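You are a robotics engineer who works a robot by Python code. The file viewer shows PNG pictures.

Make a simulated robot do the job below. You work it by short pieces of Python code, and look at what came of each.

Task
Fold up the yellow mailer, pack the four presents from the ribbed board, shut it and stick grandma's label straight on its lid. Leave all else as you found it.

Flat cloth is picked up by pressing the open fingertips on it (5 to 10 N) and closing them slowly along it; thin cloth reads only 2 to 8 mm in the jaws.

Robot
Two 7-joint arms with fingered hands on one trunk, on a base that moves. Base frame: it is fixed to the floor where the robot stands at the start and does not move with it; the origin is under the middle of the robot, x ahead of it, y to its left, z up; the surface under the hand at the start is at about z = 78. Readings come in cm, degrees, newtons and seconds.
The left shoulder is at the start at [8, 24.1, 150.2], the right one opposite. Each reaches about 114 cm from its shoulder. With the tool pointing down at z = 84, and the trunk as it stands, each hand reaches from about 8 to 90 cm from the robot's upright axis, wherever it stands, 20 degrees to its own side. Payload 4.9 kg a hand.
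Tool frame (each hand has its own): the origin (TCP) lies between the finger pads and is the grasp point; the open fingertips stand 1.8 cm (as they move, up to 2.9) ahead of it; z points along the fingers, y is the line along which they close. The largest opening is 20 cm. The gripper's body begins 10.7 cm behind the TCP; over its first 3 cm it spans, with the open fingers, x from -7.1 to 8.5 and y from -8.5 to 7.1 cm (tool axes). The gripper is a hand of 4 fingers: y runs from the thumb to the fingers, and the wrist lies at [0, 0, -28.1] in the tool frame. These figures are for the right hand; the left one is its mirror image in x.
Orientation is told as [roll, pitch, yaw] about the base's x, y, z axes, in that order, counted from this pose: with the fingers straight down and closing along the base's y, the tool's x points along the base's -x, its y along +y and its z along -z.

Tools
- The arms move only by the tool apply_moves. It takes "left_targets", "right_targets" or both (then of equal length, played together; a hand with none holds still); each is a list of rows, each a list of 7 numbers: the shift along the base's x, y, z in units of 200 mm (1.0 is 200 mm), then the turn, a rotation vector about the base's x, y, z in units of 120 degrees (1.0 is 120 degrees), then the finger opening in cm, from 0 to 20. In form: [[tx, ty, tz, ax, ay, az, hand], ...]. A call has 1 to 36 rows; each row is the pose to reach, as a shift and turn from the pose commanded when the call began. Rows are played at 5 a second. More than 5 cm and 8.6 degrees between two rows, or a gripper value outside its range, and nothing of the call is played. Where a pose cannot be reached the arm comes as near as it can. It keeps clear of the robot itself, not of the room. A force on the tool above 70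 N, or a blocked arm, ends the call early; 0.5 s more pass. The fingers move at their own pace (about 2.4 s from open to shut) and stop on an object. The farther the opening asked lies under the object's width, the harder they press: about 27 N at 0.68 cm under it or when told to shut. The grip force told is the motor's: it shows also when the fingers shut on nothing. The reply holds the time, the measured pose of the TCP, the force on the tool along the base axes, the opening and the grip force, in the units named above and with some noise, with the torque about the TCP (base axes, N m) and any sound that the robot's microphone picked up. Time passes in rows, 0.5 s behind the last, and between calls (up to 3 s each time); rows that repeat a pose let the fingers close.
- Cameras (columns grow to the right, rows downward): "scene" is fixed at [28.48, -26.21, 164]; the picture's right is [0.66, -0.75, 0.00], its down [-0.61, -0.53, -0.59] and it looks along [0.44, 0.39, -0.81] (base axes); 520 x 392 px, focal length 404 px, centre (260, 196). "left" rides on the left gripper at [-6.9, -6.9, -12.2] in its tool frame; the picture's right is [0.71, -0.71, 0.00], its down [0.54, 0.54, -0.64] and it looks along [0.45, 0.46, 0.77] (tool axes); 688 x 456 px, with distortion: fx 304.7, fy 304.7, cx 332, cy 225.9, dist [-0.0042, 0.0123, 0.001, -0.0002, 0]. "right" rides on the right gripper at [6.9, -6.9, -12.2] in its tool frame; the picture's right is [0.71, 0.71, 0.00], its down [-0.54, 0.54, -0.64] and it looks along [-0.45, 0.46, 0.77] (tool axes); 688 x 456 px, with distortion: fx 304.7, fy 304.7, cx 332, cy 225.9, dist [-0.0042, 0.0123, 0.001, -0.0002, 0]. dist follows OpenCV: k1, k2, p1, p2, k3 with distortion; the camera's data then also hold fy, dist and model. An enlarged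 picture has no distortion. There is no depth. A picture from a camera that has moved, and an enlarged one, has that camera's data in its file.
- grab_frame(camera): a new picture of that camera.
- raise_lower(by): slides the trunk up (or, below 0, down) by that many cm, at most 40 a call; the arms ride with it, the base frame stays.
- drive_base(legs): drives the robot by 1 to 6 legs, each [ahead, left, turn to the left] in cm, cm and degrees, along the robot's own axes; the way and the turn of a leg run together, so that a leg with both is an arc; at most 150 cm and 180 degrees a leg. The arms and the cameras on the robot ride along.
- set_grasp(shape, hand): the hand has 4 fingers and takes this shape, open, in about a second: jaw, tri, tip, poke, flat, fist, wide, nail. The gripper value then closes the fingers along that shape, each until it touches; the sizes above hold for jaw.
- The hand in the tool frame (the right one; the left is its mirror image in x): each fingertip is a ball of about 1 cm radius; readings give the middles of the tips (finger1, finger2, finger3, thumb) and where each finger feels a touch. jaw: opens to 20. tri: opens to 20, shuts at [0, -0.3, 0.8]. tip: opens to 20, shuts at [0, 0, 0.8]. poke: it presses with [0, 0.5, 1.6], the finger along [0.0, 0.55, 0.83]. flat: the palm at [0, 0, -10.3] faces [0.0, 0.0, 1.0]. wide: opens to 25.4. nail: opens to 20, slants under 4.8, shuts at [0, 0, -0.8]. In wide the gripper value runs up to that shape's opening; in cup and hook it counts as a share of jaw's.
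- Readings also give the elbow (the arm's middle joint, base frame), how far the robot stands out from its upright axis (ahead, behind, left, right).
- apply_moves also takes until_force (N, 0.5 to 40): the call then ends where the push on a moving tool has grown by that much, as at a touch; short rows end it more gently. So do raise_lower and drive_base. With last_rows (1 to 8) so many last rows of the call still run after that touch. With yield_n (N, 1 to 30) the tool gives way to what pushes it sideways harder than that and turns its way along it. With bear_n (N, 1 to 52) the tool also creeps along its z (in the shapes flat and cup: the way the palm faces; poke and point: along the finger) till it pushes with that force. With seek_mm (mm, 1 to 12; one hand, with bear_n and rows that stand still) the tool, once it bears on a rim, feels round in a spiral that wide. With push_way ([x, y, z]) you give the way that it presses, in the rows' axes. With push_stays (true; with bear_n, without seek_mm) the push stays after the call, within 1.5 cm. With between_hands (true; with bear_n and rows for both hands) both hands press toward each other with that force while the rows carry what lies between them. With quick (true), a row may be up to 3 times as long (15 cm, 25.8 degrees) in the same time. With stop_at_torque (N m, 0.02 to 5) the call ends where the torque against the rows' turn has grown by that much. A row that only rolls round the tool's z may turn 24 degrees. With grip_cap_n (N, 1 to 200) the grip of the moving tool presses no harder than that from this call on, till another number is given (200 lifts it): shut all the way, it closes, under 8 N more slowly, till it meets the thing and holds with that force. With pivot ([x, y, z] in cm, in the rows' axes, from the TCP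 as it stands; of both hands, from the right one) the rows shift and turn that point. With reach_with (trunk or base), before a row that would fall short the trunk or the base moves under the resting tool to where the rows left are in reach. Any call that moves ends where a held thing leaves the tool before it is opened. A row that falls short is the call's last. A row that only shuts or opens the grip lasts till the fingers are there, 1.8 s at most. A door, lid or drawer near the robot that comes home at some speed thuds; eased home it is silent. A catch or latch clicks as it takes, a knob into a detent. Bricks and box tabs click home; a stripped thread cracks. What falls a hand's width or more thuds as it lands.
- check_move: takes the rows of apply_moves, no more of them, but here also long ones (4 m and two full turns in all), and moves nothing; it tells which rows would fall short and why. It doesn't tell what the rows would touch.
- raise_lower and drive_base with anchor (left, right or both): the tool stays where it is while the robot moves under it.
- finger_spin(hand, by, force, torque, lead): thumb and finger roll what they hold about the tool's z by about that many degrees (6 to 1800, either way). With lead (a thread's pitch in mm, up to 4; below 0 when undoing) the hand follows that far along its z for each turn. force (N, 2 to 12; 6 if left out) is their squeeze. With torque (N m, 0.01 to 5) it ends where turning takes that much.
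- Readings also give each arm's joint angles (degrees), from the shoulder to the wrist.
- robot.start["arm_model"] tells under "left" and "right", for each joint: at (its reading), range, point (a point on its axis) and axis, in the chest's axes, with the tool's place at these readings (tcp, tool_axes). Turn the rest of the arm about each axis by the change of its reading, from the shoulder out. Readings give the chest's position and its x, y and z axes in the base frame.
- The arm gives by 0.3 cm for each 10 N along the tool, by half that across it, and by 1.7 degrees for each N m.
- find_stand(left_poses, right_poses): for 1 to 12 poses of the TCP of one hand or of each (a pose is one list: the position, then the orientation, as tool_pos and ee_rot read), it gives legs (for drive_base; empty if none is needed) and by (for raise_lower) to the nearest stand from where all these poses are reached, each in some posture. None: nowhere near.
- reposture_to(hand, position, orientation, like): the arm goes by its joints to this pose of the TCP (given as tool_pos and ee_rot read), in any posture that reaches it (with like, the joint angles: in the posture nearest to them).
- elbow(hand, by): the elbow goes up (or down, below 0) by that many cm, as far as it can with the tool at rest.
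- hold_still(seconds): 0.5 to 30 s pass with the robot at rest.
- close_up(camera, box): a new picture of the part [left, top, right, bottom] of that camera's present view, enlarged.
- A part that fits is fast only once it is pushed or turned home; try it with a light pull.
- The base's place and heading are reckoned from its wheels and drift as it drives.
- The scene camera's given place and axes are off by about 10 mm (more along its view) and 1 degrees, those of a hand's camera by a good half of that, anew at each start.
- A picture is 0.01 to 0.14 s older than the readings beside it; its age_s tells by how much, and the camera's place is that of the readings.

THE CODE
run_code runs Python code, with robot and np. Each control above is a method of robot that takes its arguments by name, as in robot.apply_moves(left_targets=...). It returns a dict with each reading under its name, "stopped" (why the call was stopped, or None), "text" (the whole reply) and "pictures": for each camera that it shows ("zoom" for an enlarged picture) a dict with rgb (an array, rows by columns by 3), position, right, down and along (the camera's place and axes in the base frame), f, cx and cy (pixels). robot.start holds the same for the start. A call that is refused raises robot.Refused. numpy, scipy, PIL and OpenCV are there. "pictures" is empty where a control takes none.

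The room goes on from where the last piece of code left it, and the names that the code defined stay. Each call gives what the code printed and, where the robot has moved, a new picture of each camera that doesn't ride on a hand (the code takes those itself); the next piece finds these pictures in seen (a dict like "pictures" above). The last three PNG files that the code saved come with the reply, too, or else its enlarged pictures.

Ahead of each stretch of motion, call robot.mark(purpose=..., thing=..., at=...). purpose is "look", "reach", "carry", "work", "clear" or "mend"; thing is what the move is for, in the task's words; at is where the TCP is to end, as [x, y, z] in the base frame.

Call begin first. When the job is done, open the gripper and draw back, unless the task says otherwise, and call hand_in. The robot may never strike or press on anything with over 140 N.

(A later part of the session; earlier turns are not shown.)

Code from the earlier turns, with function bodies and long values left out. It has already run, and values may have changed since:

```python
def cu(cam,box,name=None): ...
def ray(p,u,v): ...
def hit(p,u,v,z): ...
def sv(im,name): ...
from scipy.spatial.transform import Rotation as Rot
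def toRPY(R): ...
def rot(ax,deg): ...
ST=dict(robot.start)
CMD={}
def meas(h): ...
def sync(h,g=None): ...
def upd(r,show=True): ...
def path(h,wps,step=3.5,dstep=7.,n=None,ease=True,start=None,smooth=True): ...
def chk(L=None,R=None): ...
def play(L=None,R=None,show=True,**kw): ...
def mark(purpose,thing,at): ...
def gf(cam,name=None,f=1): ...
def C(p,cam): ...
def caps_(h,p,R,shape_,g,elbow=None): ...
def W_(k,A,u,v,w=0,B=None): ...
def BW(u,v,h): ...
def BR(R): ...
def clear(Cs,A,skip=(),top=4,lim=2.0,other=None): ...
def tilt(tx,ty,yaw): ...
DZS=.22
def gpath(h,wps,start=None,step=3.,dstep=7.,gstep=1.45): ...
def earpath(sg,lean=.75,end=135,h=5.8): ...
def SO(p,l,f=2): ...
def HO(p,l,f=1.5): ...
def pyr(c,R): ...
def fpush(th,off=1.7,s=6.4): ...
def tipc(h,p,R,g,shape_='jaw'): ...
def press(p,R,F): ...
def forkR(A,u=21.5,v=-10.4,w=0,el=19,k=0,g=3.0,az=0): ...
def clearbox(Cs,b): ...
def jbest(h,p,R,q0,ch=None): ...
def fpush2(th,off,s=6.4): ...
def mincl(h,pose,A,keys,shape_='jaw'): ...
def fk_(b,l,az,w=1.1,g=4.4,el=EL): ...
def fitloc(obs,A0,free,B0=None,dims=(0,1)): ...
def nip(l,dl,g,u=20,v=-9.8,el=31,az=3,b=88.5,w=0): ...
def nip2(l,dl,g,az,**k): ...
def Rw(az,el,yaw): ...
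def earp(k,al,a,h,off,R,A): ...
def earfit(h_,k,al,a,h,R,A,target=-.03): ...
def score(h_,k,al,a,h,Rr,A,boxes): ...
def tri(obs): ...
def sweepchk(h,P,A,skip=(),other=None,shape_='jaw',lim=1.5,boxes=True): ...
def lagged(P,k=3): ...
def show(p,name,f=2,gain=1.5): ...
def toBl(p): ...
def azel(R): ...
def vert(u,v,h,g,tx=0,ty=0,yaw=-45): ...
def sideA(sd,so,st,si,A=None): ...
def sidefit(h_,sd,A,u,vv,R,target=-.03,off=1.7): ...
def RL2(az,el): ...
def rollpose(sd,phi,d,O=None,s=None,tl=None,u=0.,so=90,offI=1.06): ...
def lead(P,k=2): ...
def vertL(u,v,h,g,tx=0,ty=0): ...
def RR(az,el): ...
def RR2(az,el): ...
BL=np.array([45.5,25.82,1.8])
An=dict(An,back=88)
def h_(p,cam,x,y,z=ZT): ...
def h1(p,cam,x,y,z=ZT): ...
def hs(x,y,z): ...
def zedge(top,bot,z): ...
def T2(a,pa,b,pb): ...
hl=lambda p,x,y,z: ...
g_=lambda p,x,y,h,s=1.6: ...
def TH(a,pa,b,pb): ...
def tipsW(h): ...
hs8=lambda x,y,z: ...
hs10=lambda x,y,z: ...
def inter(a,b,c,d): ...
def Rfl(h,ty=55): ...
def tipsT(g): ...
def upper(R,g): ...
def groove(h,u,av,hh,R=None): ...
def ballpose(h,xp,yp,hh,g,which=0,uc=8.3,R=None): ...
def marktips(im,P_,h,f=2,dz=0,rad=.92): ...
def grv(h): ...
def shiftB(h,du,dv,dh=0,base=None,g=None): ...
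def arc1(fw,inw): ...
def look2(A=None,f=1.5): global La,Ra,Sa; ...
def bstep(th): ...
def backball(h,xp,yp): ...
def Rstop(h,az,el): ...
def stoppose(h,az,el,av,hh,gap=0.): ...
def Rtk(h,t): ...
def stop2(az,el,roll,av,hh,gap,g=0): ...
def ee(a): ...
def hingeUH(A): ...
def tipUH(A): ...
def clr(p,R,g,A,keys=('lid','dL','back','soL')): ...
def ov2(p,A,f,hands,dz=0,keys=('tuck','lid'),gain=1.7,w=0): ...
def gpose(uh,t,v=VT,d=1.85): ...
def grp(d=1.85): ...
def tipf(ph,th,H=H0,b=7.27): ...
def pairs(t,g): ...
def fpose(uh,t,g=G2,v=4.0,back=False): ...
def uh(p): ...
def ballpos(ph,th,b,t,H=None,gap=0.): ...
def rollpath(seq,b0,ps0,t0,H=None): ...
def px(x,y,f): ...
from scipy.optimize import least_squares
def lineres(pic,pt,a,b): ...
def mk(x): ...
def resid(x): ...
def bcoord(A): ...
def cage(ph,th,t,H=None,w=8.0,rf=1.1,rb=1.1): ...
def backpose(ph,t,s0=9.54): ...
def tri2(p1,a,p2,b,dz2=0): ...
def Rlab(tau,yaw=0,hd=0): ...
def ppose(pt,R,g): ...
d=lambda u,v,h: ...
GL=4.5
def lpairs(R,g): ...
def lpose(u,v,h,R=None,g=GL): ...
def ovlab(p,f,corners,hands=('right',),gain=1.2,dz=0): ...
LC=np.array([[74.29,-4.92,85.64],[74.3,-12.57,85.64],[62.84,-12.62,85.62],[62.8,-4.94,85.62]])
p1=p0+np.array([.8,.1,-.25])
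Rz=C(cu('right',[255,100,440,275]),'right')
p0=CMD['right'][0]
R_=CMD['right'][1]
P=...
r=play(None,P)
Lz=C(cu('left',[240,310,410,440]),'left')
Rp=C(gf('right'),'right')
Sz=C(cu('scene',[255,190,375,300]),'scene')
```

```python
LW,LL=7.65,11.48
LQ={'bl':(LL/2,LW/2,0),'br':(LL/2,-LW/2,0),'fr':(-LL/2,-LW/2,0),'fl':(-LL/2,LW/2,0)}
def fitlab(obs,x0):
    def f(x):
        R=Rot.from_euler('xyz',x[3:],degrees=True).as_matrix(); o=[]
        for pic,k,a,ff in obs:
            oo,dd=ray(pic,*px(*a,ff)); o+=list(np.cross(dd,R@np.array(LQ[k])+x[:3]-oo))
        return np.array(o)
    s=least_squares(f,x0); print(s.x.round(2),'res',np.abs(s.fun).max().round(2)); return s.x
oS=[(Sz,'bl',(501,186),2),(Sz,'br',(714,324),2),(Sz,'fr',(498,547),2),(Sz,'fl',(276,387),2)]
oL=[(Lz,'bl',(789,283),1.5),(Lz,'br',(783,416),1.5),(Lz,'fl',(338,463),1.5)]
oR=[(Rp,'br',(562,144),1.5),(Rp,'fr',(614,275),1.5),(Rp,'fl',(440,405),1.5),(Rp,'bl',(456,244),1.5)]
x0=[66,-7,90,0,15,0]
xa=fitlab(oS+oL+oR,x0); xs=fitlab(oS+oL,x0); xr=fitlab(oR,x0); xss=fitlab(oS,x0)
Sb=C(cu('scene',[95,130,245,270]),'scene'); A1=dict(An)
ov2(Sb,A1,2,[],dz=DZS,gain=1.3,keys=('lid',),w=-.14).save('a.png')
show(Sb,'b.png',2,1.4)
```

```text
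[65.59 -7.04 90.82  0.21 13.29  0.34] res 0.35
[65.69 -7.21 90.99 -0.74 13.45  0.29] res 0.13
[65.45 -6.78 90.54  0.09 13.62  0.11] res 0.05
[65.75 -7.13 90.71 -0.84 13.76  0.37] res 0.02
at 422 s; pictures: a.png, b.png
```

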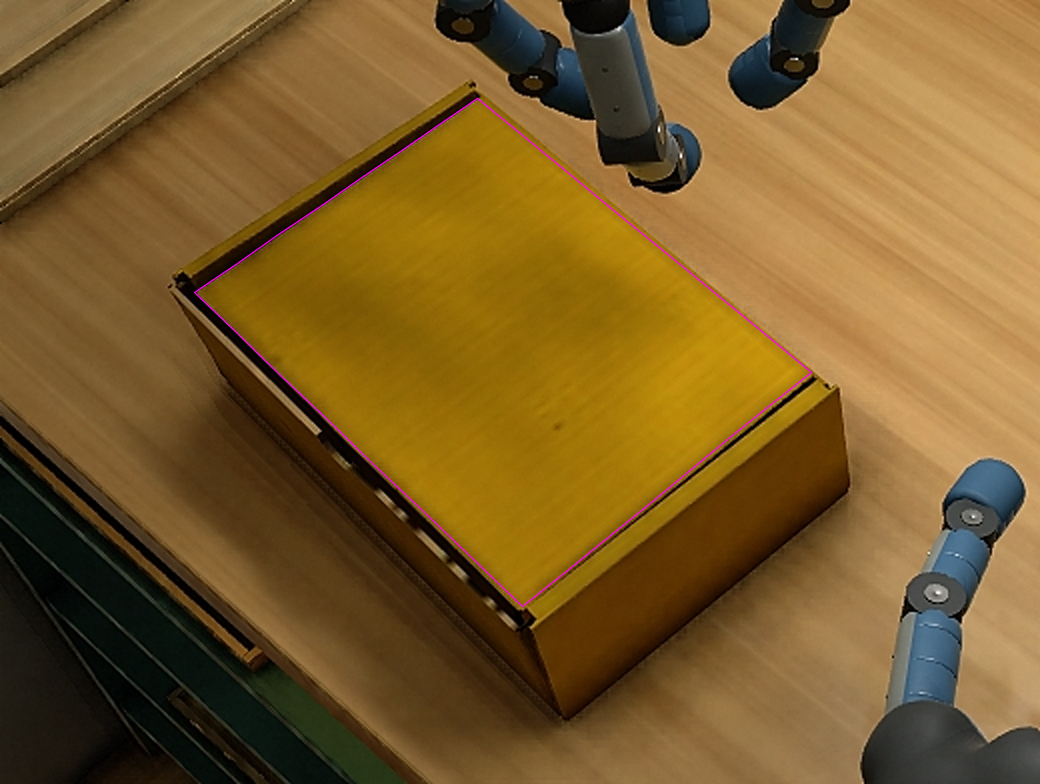

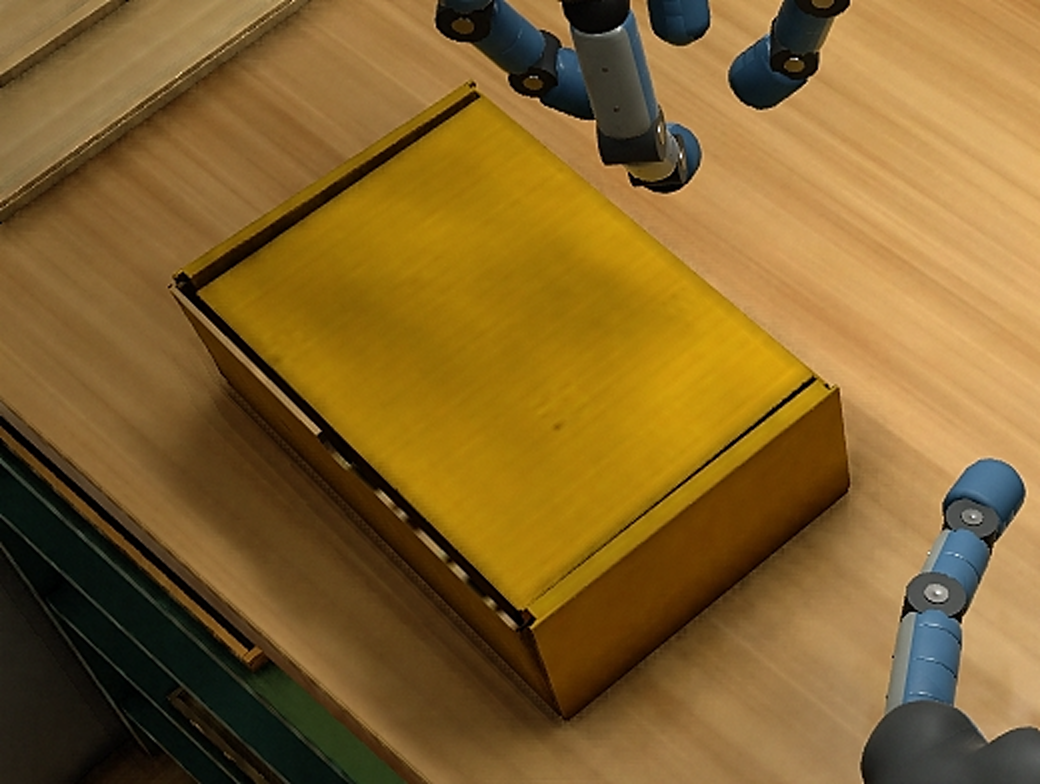

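```python
cs=[hit(Sb,*px(*a,2),86.35) for a in((479,96),(815,377),(524,610),(197,292))]
print(np.round(cs,2)); 
def yawof(a,b): d=a-b; return np.degrees(np.arctan2(d[1],d[0]))
print(yawof(cs[0],cs[3]),yawof(cs[1],cs[2]),yawof(cs[0],cs[1])-90,yawof(cs[3],cs[2])-90,toBl(np.mean(cs,0)))
sync('right',0)
pT,RT=meas('right')
Rl=Rot.from_euler('xyz',[0.0,13.5,0.2],degrees=True).as_matrix(); pl=np.array(xr[:3])
LIN=(RT.T@(pl-pT),RT.T@Rl)    # label in tool frame
print(LIN[0].round(2))
def labpose(ufar,v,hfar,slope,yaw=None,g=0):
    yaw=BL[2] if yaw is None else yaw
    R=rot('z',yaw+1e-9)@rot('y',slope); c=BW(ufar,v,hfar)-R@np.array([LL/2,0,0]); Rt=R@LIN[1].T
    return (c-Rt@LIN[0],Rt,g)
def labcorners(p=None,R=None):
    if p is None: p,R=meas('right')
    return np.array([p+R@(LIN[0]+LIN[1]@np.array(LQ[k])) for k in('bl','br','fr','fl')])
HV=labpose(5.5,-2.1,9.6,23)
print(HV[0].round(1),toRPY(HV[1]).round(1))
PR=path('right',[([56.5,6,93.3],None,0),([52.8,19,93.2],HV[1],0),HV],step=3.6)
for i,a in enumerate(PR):
    Cs=caps_('right',a[0],a[1],'tip',0); print(i,a[0].round(1),clear(Cs,An,top=2,lim=2,other=caps_('left',*CMD['left'][:2],'jaw',GL)),labcorners(a[0],a[1])[0].round(1))
PRESS=lpose(5.0,-2,9.9)
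chk(None,PR); chk([tuple(CMD['left'])]*len(PR)+path('left',[PRESS],n=4),PR+[labpose(5.5,-2.1,8.3,23)]*4)
```

```text
[[65.03 39.35 86.35]
 [63.61 16.63 86.35]
 [48.21 17.45 86.35]
 [49.58 39.86 86.35]]
-1.9130614541222655 -3.051035530563162 -3.583410432557457 -3.4937730323165397 [-0.18523846 -0.18901791  8.27      ]
[-0.1   0.23  4.53]
[52.9 26.5 92. ] [-65.2   0.   86.7]
0 [60.3 -4.7 92.3] [] [70.2 -0.7 89.6]
1 [59.4 -2.3 92.7] [] [69.3  1.6 89.9]
2 [58.4  0.2 93. ] [] [68.3  4.2 90.2]
3 [57.4  3.1 93.2] [] [67.3  7.1 90.5]
4 [56.4  6.2 93.3] [] [66.3 10.2 90.5]
5 [55.2  9.5 93.3] [] [65.  13.3 90.1]
6 [54.  12.8 93.3] [] [63.7 16.5 89.7]
7 [53.1 16.  93.2] [] [62.7 19.5 89.2]
8 [52.8 19.  93.2] [] [62.3 22.4 88.9]
9 [52.8 21.7 93. ] [] [62.3 25.1 88.6]
10 [52.8 24.2 92.5] [] [62.3 27.6 88.2]
11 [52.9 26.5 92. ] [] [62.4 29.9 87.7]
check: every row is in reach
right fingertips at the last pose, as now bent (base frame): [[52.7, 15.0, 91.6], [53.0, 26.6, 90.9], [54.0, 38.0, 91.6], [53.8, 26.5, 92.3]]
check: every row is in reach
left fingertips at the last pose, as now bent (base frame): [[61.8, 28.6, 88.2], [61.6, 24.1, 88.2], [66.0, 23.8, 88.7], [66.3, 28.4, 88.7]]
right fingertips at the last pose, as now bent (base frame): [[52.7, 15.0, 90.3], [53.0, 26.6, 89.6], [54.0, 38.0, 90.3], [53.8, 26.5, 91.0]]
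at 422 s; pictures: scene
```

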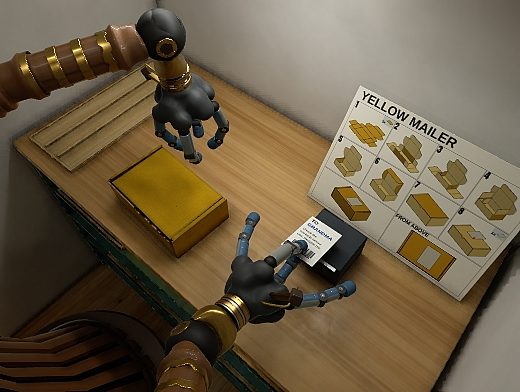

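```python
mark('carry',"grandma's label",labpose(5.5,-2.1,8.3,23)[0])
r=play(None,PR)
print(ST['right_fingertips'],ST.get('right_touch'))
LIDC=[W_('lid',An,u,v,-.14) for u,v in((15.76,11.2),(15.76,-11.2),(31.11,-11.2),(31.11,11.2))]
LIDC=np.array(LIDC)+[0,0,.25]
Lp=C(gf('left'),'left'); Rp=C(gf('right'),'right'); Sz=C(cu('scene',[95,130,245,270]),'scene')
lc=labcorners()
sv(ovlab(Lp,1.5,[lc,LIDC],hands=()),'a.png'); sv(ovlab(Rp,1.5,[lc,LIDC],hands=()),'b.png'); sv(ovlab(Sz,2,[lc,LIDC],hands=()),'c.png')
```

```text
t 425.0 stopped: None | right_touch: [-, [-0.04, 0.0, 0.79], -, [-0.1, 0.02, 0.76]] / right joints allow a turn about the tool's z of: [250.0, -100.0]
   L [66.3, 26.15, 95.82] [-4.1, 4.5, 132.0] F [0.6, 0.1, -0.4] op 4.53 gf 0.1 q [-32, 13, 3, 84, -3, -90, -110] el [27, 46, 124]
   R [52.68, 26.68, 91.96] [-65.7, 0.0, 86.9] F [0.1, -0.1, 0.8] op 0.0 gf 6.0 q [-70, -19, 4, 88, -72, -63, -77] el [12, -6, 123]
[[11.58, 0.03, 0.67], [-0.01, 0.82, 0.82], [-11.52, 0.05, 0.68], [0.06, -0.72, 0.79]] [None, [-0.04, 0.0, 0.79], None, [-0.1, 0.02, 0.76]]
at 425 s; pictures: scene, a.png, b.png, c.png
```

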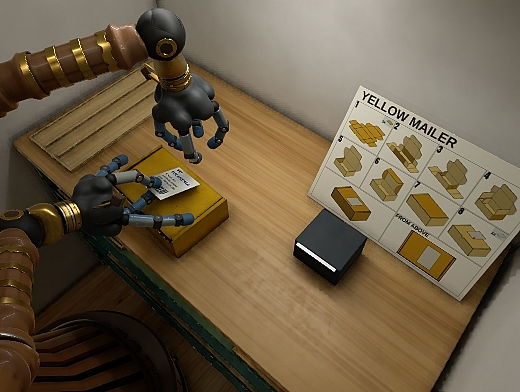

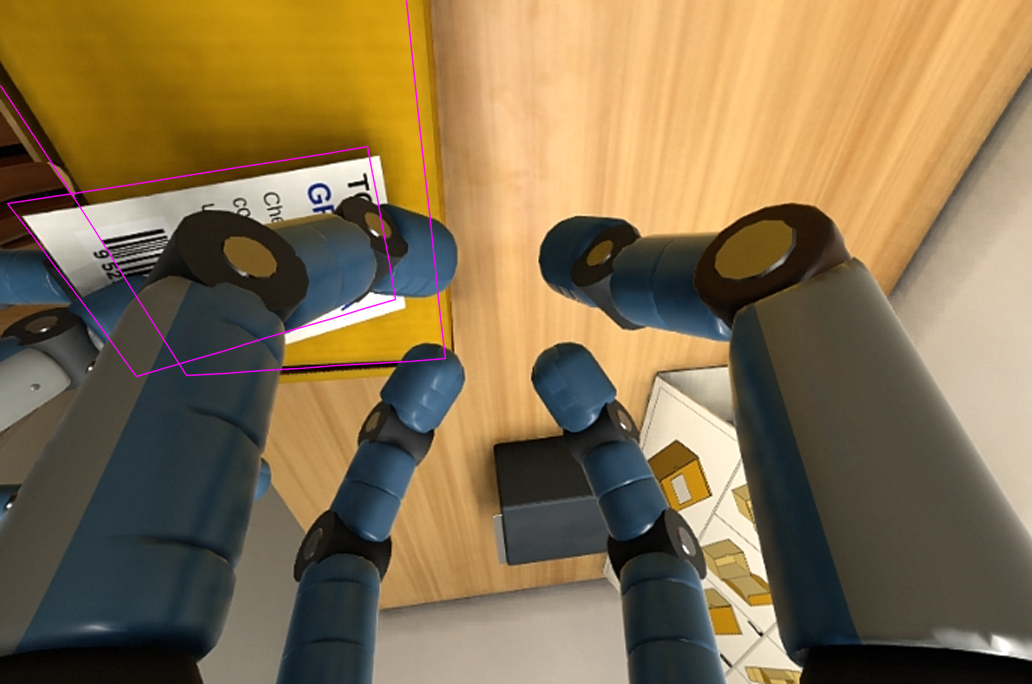

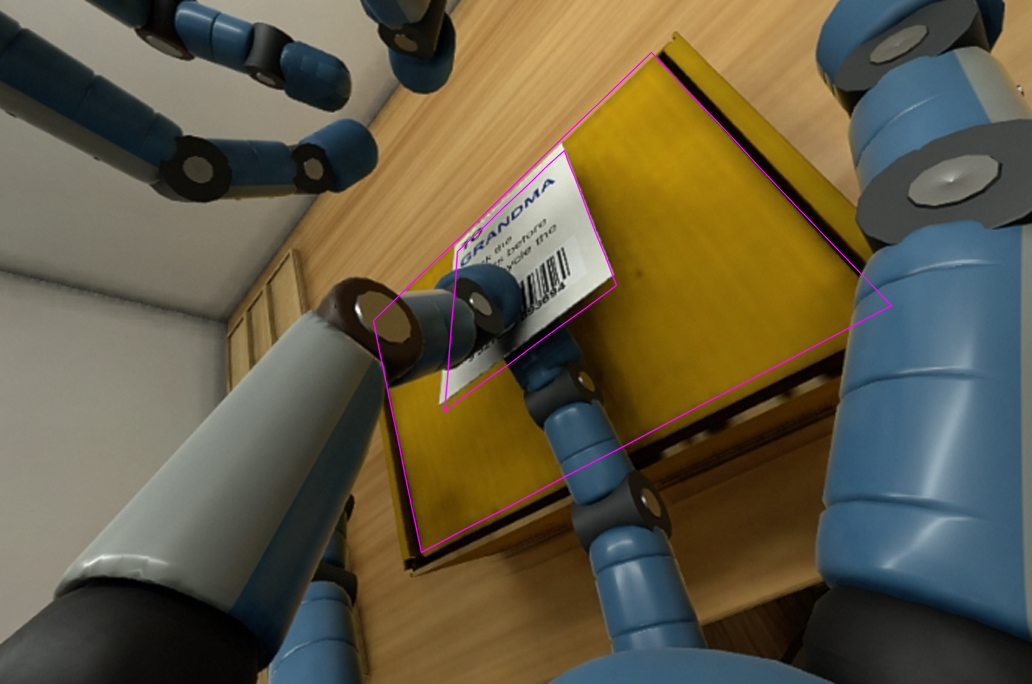

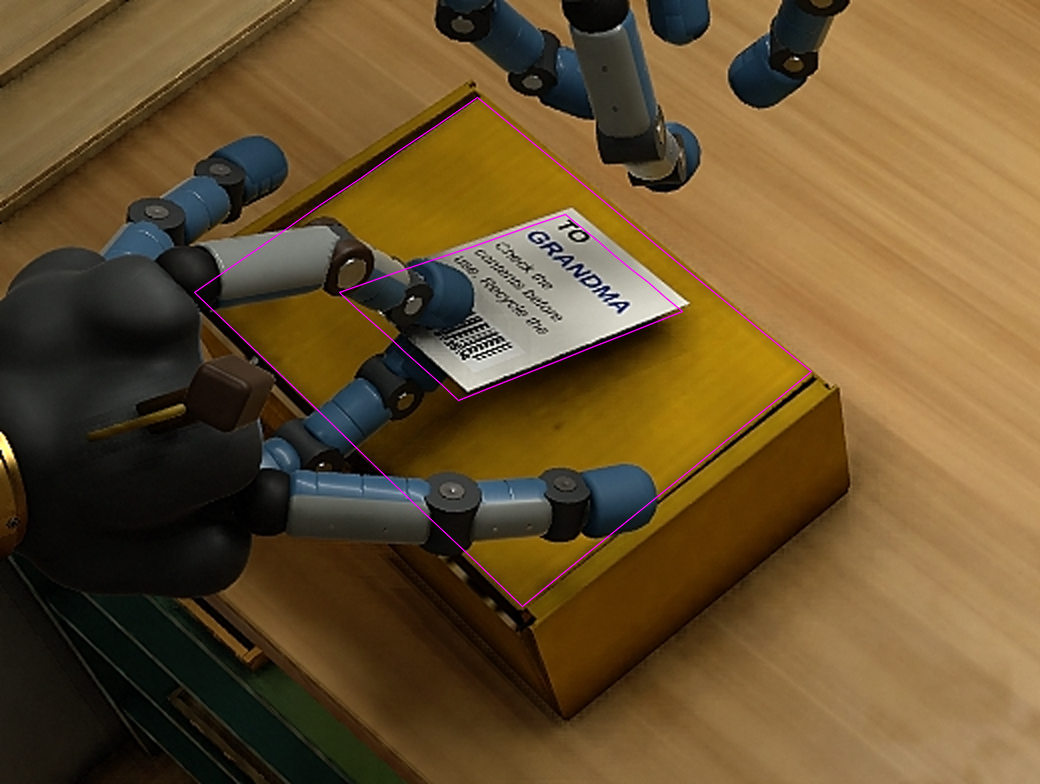

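```python
oS=[(Sz,'bl',(571,208),2),(Sz,'br',(690,304),2),(Sz,'fr',(467,390),2)]
oL=[(Lp,'bl',(380,156),1.5),(Lp,'br',(405,309),1.5),(Lp,'fl',(22,216),1.5)]
oR=[(Rp,'br',(562,144),1.5),(Rp,'fr',(614,275),1.5),(Rp,'fl',(440,405),1.5),(Rp,'bl',(456,244),1.5)]
x0=[57,26,90,0,23,-3]
for nm,o in(('all',oS+oL+oR),('S+L',oS+oL),('R',oR),('S+R',oS+oR)):
    x=fitlab(o,x0); R=Rot.from_euler('xyz',x[3:],degrees=True).as_matrix(); far=x[:3]+R@np.array([LL/2,0,0]); print(nm,'far edge mid',toBl(far).round(2),'edge yaw',round(np.degrees(np.arctan2(R[1,1],R[0,1]))-90,2))
# lid edges in the left camera
z=86.35
a,b=hit(Lp,*px(430,0,1.5),z),hit(Lp,*px(453,345,1.5),z); print('L hinge edge',toBl(a).round(2),toBl(b).round(2),yawof(a,b)-90)
a,b=hit(Lp,*px(285,367,1.5),z),hit(Lp,*px(400,361,1.5),z); print('L right edge',toBl(a).round(2),toBl(b).round(2))
a,b=hit(Lp,*px(2,70,1.5),z-.3),hit(Lp,*px(62,162,1.5),z-.3); print('L front edge',toBl(a).round(2),toBl(b).round(2))
a,b=hit(Rp,*px(422,555,1.5),z-.3),hit(Rp,*px(845,346,1.5),z-.3); print('R front edge',toBl(a).round(2),toBl(b).round(2),yawof(a,b)-90)
a,b=hit(Rp,*px(657,56,1.5),z),hit(Rp,*px(860,272,1.5),z-.25); print('R right edge',toBl(a).round(2),toBl(b).round(2),yawof(a,b))
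```

```text
[57.01 26.35 90.16 -0.5  22.33 -3.11] res 0.18
all far edge mid [ 5.63 -2.14  9.89] edge yaw -2.92
[57.09 26.29 90.29 -0.75 22.78 -3.12] res 0.11
S+L far edge mid [ 5.7  -2.2   9.99] edge yaw -2.82
[56.85 26.4  90.14  0.05 22.56 -3.06] res 0.05
R far edge mid [ 5.47 -2.09  9.86] edge yaw -3.08
[57.04 26.48 90.01 -0.33 22.48 -2.99] res 0.12
S+R far edge mid [ 5.66 -1.99  9.74] edge yaw -2.87
L hinge edge [8.34 6.62 8.27] [  8.05 -10.28   8.27] -4.099499168061982
L right edge [ -2.08 -11.01   8.27] [  4.72 -11.25   8.27]
L front edge [-7.6   4.5   7.97] [-7.57  1.2   7.97]
R front edge [-8.01 11.32  7.97] [-8.3  -9.61  7.97] -3.908182378670915
R right edge [  7.1  -11.28   8.27] [ -6.5  -11.23   8.02] -3.3327092981369786
at 425 s; pictures: none, as the robot has not moved
```

```python
BL[2]=-3.4
p0,R_,_=CMD['right']; piv=BW(5.6,-2.1,9.86); Rz_=rot('z',-0.45)
SET=(piv+Rz_@(p0-piv)+d(0.05,0,-1.55),Rz_@R_,0)
PR=path('right',[SET],n=6)
sync('left',GL)
RL=BR(tilt(-6,0,135))
PL=path('left',[lpose(4.85,-2.15,10.7)],n=6)
mark('carry',"grandma's label",SET[0])
r=play(PL,PR)
print(ST['right_fingertips'],ST.get('right_touch'),ST.get('left_touch'))
Lp=C(gf('left'),'left'); Rp=C(gf('right'),'right'); Sz=C(cu('scene',[115,140,225,245]),'scene')
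sv(ovlab(Lp,1.5,[],hands=()),'a.png'); sv(ovlab(Rp,1.5,[],hands=('left',)),'b.png'); sv(ovlab(Sz,2,[],hands=()),'c.png')
```

```text
t 426.8 stopped: None | right_touch: [-, [0.02, 0.03, 0.82], -, [0.0, -0.02, 0.78]] / left joints allow a turn about the tool's z of: [60.0, -290.0] / right joints allow a turn about the tool's z of: [250.0, -100.0]
   L [63.66, 26.1, 89.8] [-4.1, 4.4, 131.4] F [-0.4, 1.3, -0.1] op 4.53 gf 0.1 q [-32, 10, 2, 79, -3, -83, -108] el [25, 47, 123]
   R [52.73, 26.56, 90.53] [-65.6, 0.0, 86.5] F [0.8, -0.9, 0.3] op 0.0 gf 6.0 q [-70, -18, 4, 84, -72, -63, -75] el [12, -5, 123]
[[11.58, 0.03, 0.67], [-0.01, 0.82, 0.82], [-11.52, 0.05, 0.68], [-0.11, -0.81, 0.66]] [None, [0.02, 0.03, 0.82], None, [0.0, -0.02, 0.78]] [[-5.15, 0.23, 0.67], [-0.07, 5.13, 0.7], [5.29, -0.14, 0.75], [0.53, -5.05, 0.76]]
at 427 s; pictures: scene, a.png, b.png, c.png
```

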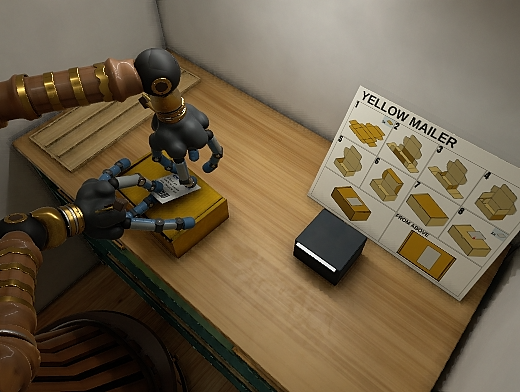

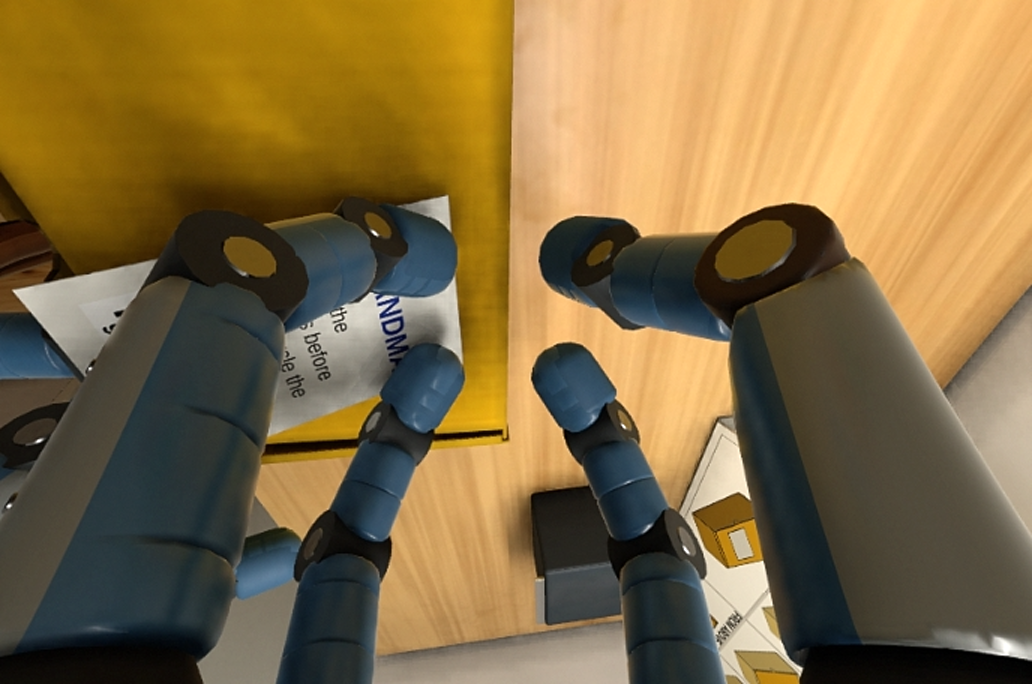

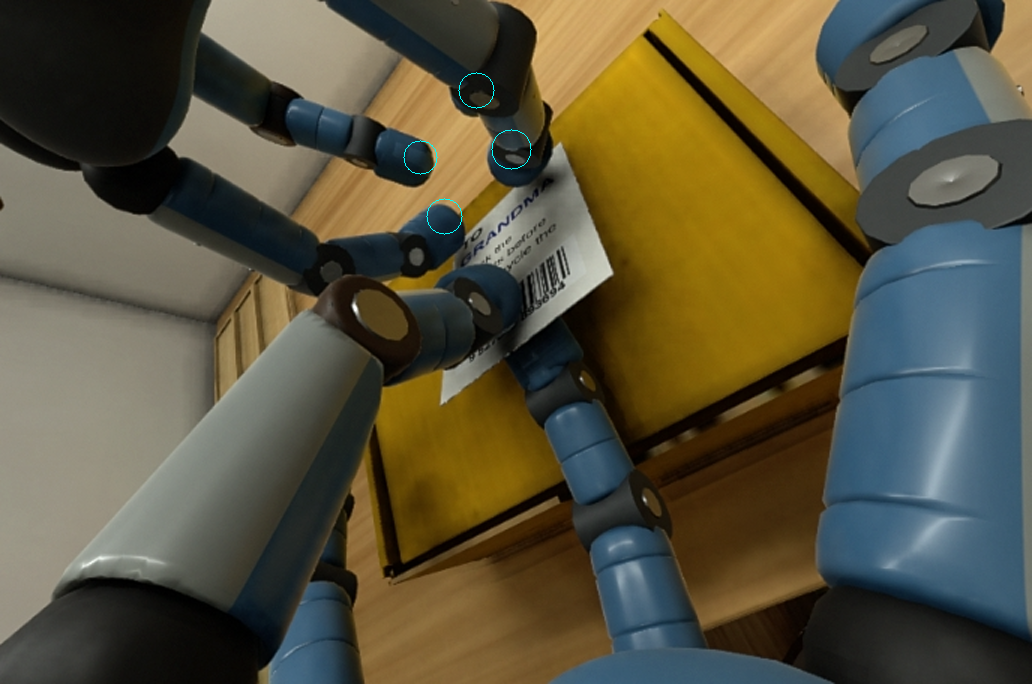

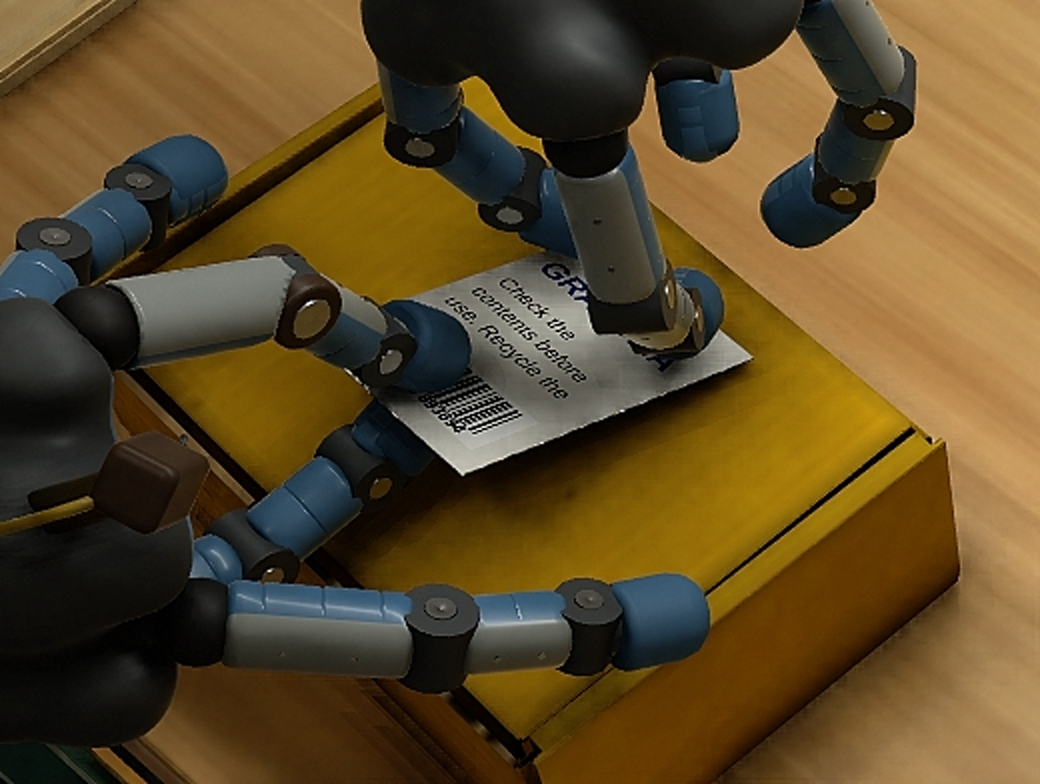

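```python
l0,Rl0,_=CMD['left']
P=[(l0+d(0,0,-.35),Rl0,GL),(l0+d(0,0,-.6),Rl0,GL),(l0+d(0,0,-.7),Rl0,GL),(l0+d(0,0,-.7),Rl0,GL)]
mark('work',"grandma's label",P[-1][0])
r=play(P,None,bear_n=3,push_stays=True)
print(r.get('left_touch'),r.get('right_touch'),[l for l in r['text'].split('\n') if 'sound' in l or 'push' in l])
print([toBl(T).round(2) for T in tipsW('left')])
Lp=C(gf('left'),'left'); Rp=C(gf('right'),'right'); Sz=C(cu('scene',[115,140,225,245]),'scene')
sv(ovlab(Lp,1.5,[],hands=()),'a.png'); sv(ovlab(Rp,1.5,[],hands=('left',)),'b.png'); sv(ovlab(Sz,2,[],hands=()),'c.png')
```

```text
t 427.9 stopped: None | left_still pressing with: 3 / right_touch: [-, [0.04, -0.05, 0.81], -, [0.03, -0.01, 0.66]] / left joints allow a turn about the tool's z of: [60.0, -290.0]
   L [63.68, 26.23, 88.62] [-4.0, 4.4, 131.4] F [0.2, 0.1, 0.4] op 4.53 gf 0.1 q [-32, 10, 2, 77, -3, -82, -108] el [25, 47, 123]
   R [52.72, 26.56, 90.54] [-65.6, 0.0, 86.5] F [0.4, -0.3, 0.4] op 0.0 gf 6.1 q [-70, -18, 4, 84, -72, -63, -75] el [12, -5, 123]
None [None, [0.04, -0.05, 0.81], None, [0.03, -0.01, 0.66]] []
[array([4.91, 0.49, 9.52]), array([ 4.83, -4.1 ,  9.52]), array([ 9.39, -4.06,  9.98]), array([9.25, 0.4 , 9.95])]
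at 428 s; pictures: scene, a.png, b.png, c.png
```

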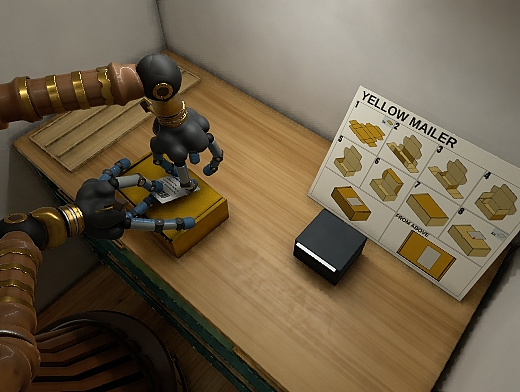

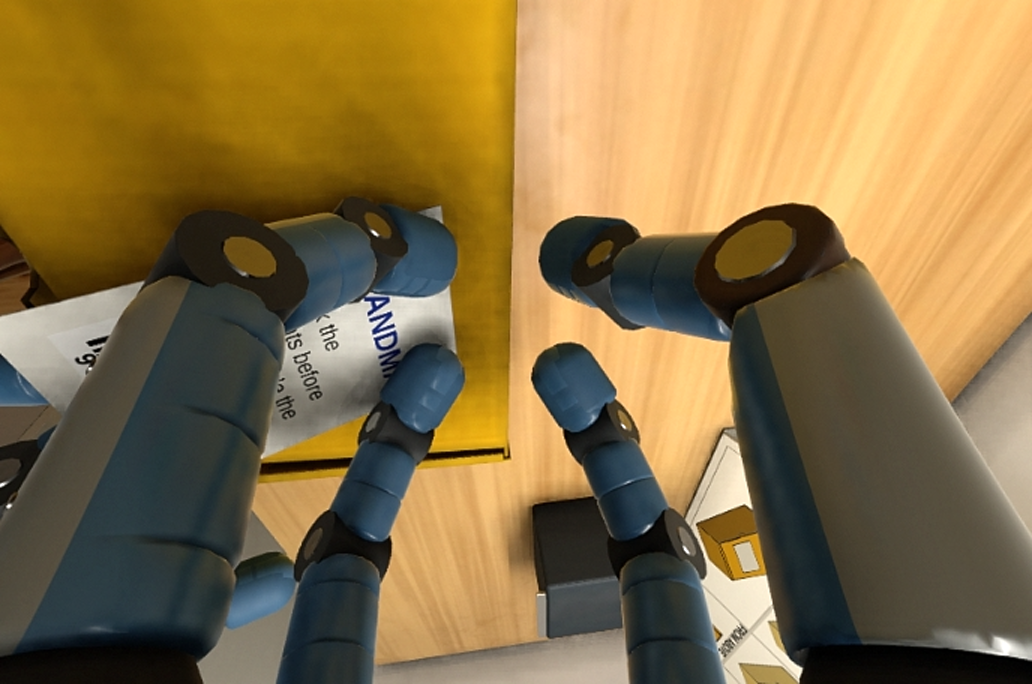

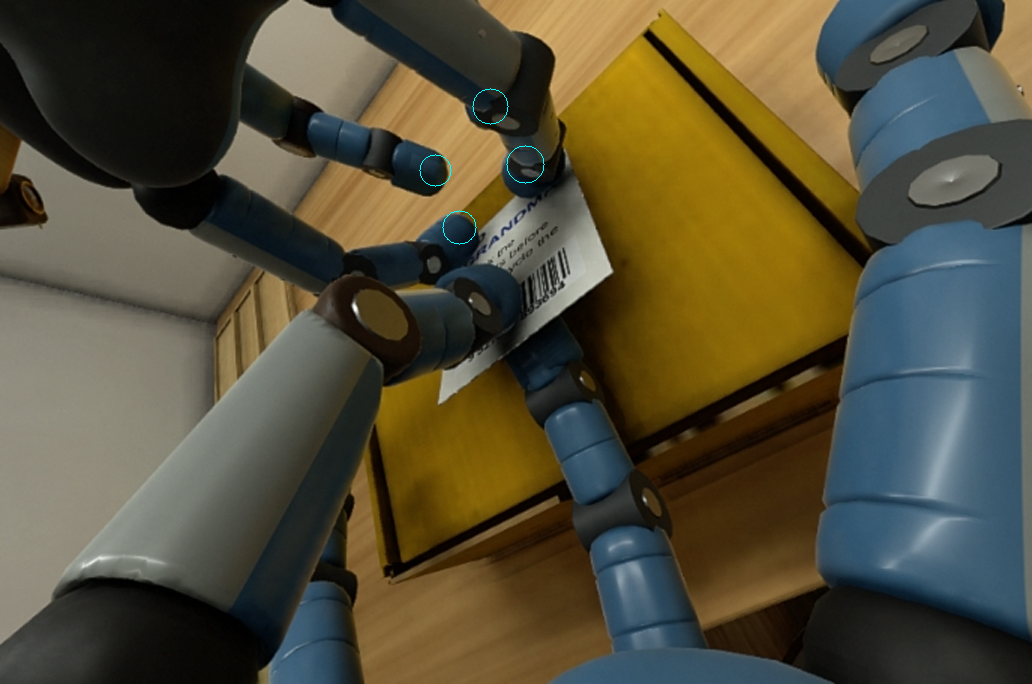

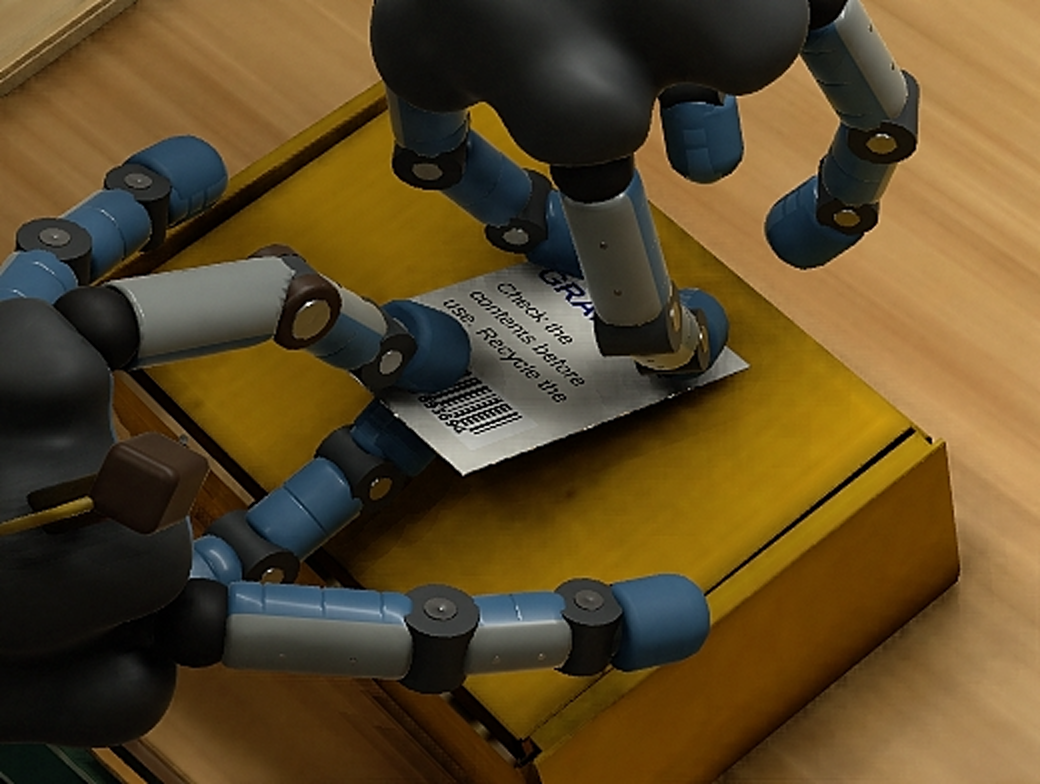

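```python
r=upd(robot.hold_still(seconds=0.6))
print(r.get('left_touch'),r.get('right_touch'))
print([toBl(T).round(2) for T in tipsW('left')])
Lp=C(gf('left'),'left'); Sz=C(cu('scene',[115,140,225,245]),'scene')
sv(ovlab(Lp,1.5,[],hands=()),'a.png'); sv(ovlab(Sz,2,[],hands=()),'c.png')
for k,a in(('bl',(442,207)),): print(toBl(hit(Lp,*px(*a,1.5),86.3)))
```

```text
t 428.5 stopped: None | left_mean force: [0.26, -0.14, 0.57] / left_still pressing with: 3 / left_touch: [-, [-0.6, 3.01, 1.95], -, -] / right_mean force: [0.27, 0.42, -0.2] / right_touch: [-, [0.06, -0.09, 0.73], -, [-0.05, -0.05, 0.67]]
   L [63.66, 26.19, 88.58] [-4.1, 4.4, 131.4] F [0.3, 0.3, 0.3] op 4.53 gf 0.0 q [-32, 10, 2, 77, -3, -81, -108] el [25, 47, 123]
   R [52.72, 26.56, 90.54] [-65.6, 0.0, 86.5] F [-0.6, -0.7, 0.5] op 0.0 gf 5.5 q [-70, -18, 4, 84, -72, -63, -75] el [12, -5, 123]
[None, [-0.6, 3.01, 1.95], None, None] [None, [0.06, -0.09, 0.73], None, [-0.05, -0.05, 0.67]]
[array([4.89, 0.45, 9.48]), array([ 4.81, -4.14,  9.48]), array([ 9.38, -4.1 ,  9.94]), array([9.24, 0.36, 9.91])]
[5.82936956 1.46153965 8.22      ]
at 429 s; pictures: scene, a.png, c.png
```

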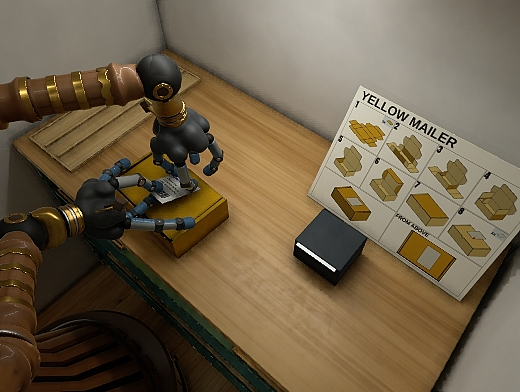

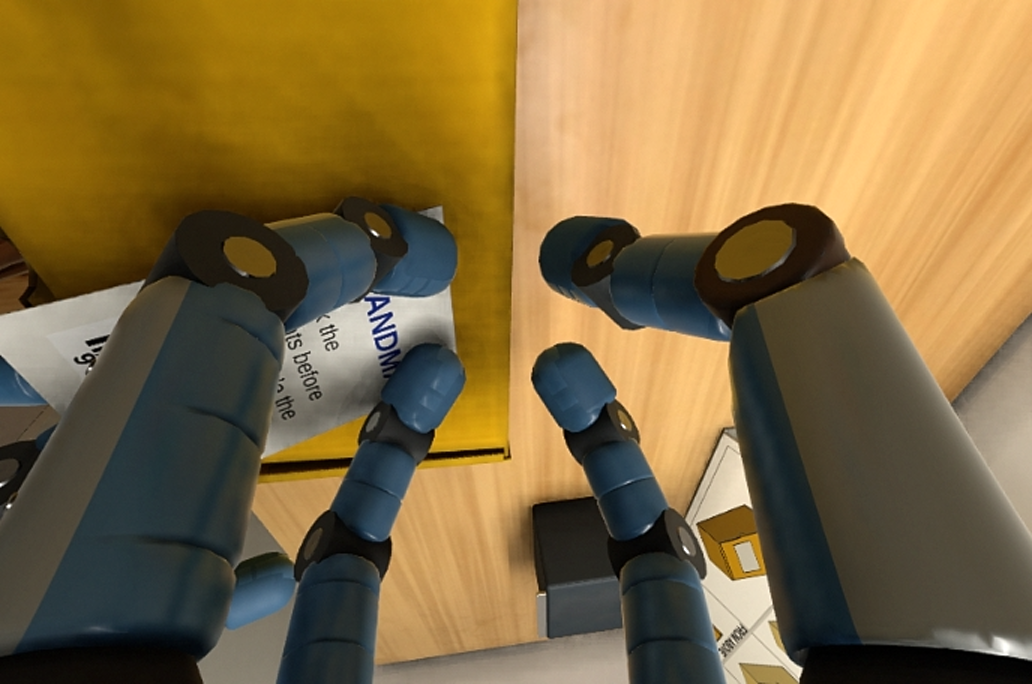

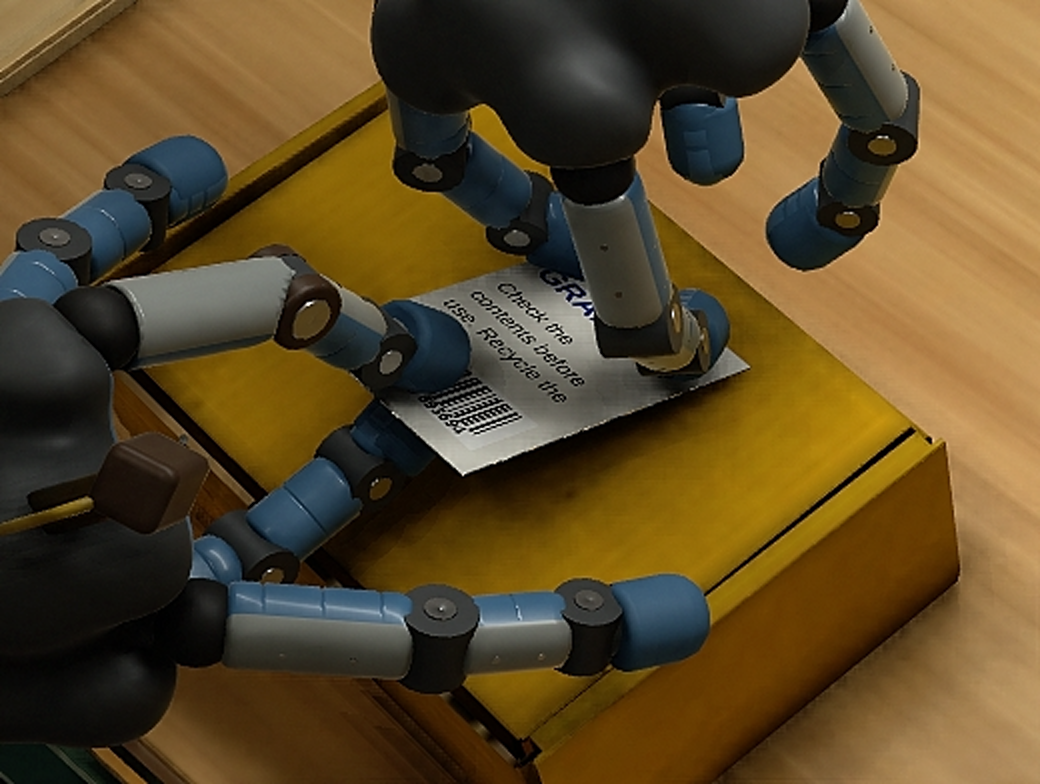

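```python
sync('left',GL); l0,Rl0,_=CMD['left']
P=[(l0+d(0,0,-.12),Rl0,GL)]*4
r=play(P,None,bear_n=4,push_stays=True)
print(r.get('left_touch'),r.get('right_touch'))
print([toBl(T).round(2) for T in tipsW('left')])
Lp=C(gf('left'),'left'); Sz=C(cu('scene',[115,140,225,245]),'scene')
sv(ovlab(Lp,1.5,[],hands=()),'a.png'); sv(ovlab(Sz,2,[],hands=()),'c.png')
```

```text
t 429.8 stopped: None | left_mean force: [0.53, 0.21, 3.94] / left_still pressing with: 4 / left_touch: [[-2.94, 0.58, 1.92], [-0.53, 2.88, 1.96], -, -] / right_mean force: [-0.05, -0.28, -0.38] / right_touch: [-, [-0.04, 0.16, 0.7], -, [-0.01, 0.0, 0.62]] / left joints allow a turn about the tool's z of: [60.0, -290.0]
   L [63.92, 25.96, 88.56] [-4.0, 4.4, 131.4] F [0.7, 0.1, 4.3] op 4.4 gf 0.0 q [-32, 11, 2, 76, -3, -81, -108] el [25, 47, 123]
   R [52.73, 26.56, 90.53] [-65.6, 0.0, 86.5] F [-0.6, -0.2, -0.1] op 0.0 gf 5.6 q [-70, -18, 4, 84, -72, -63, -75] el [12, -5, 123]
[[-2.94, 0.58, 1.92], [-0.53, 2.88, 1.96], None, None] [None, [-0.04, 0.16, 0.7], None, [-0.01, 0.0, 0.62]]
[array([5.15, 0.1 , 9.47]), array([ 5.14, -4.31,  9.49]), array([ 9.65, -4.31,  9.92]), array([9.51, 0.14, 9.89])]
at 430 s; pictures: scene, a.png, c.png
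```

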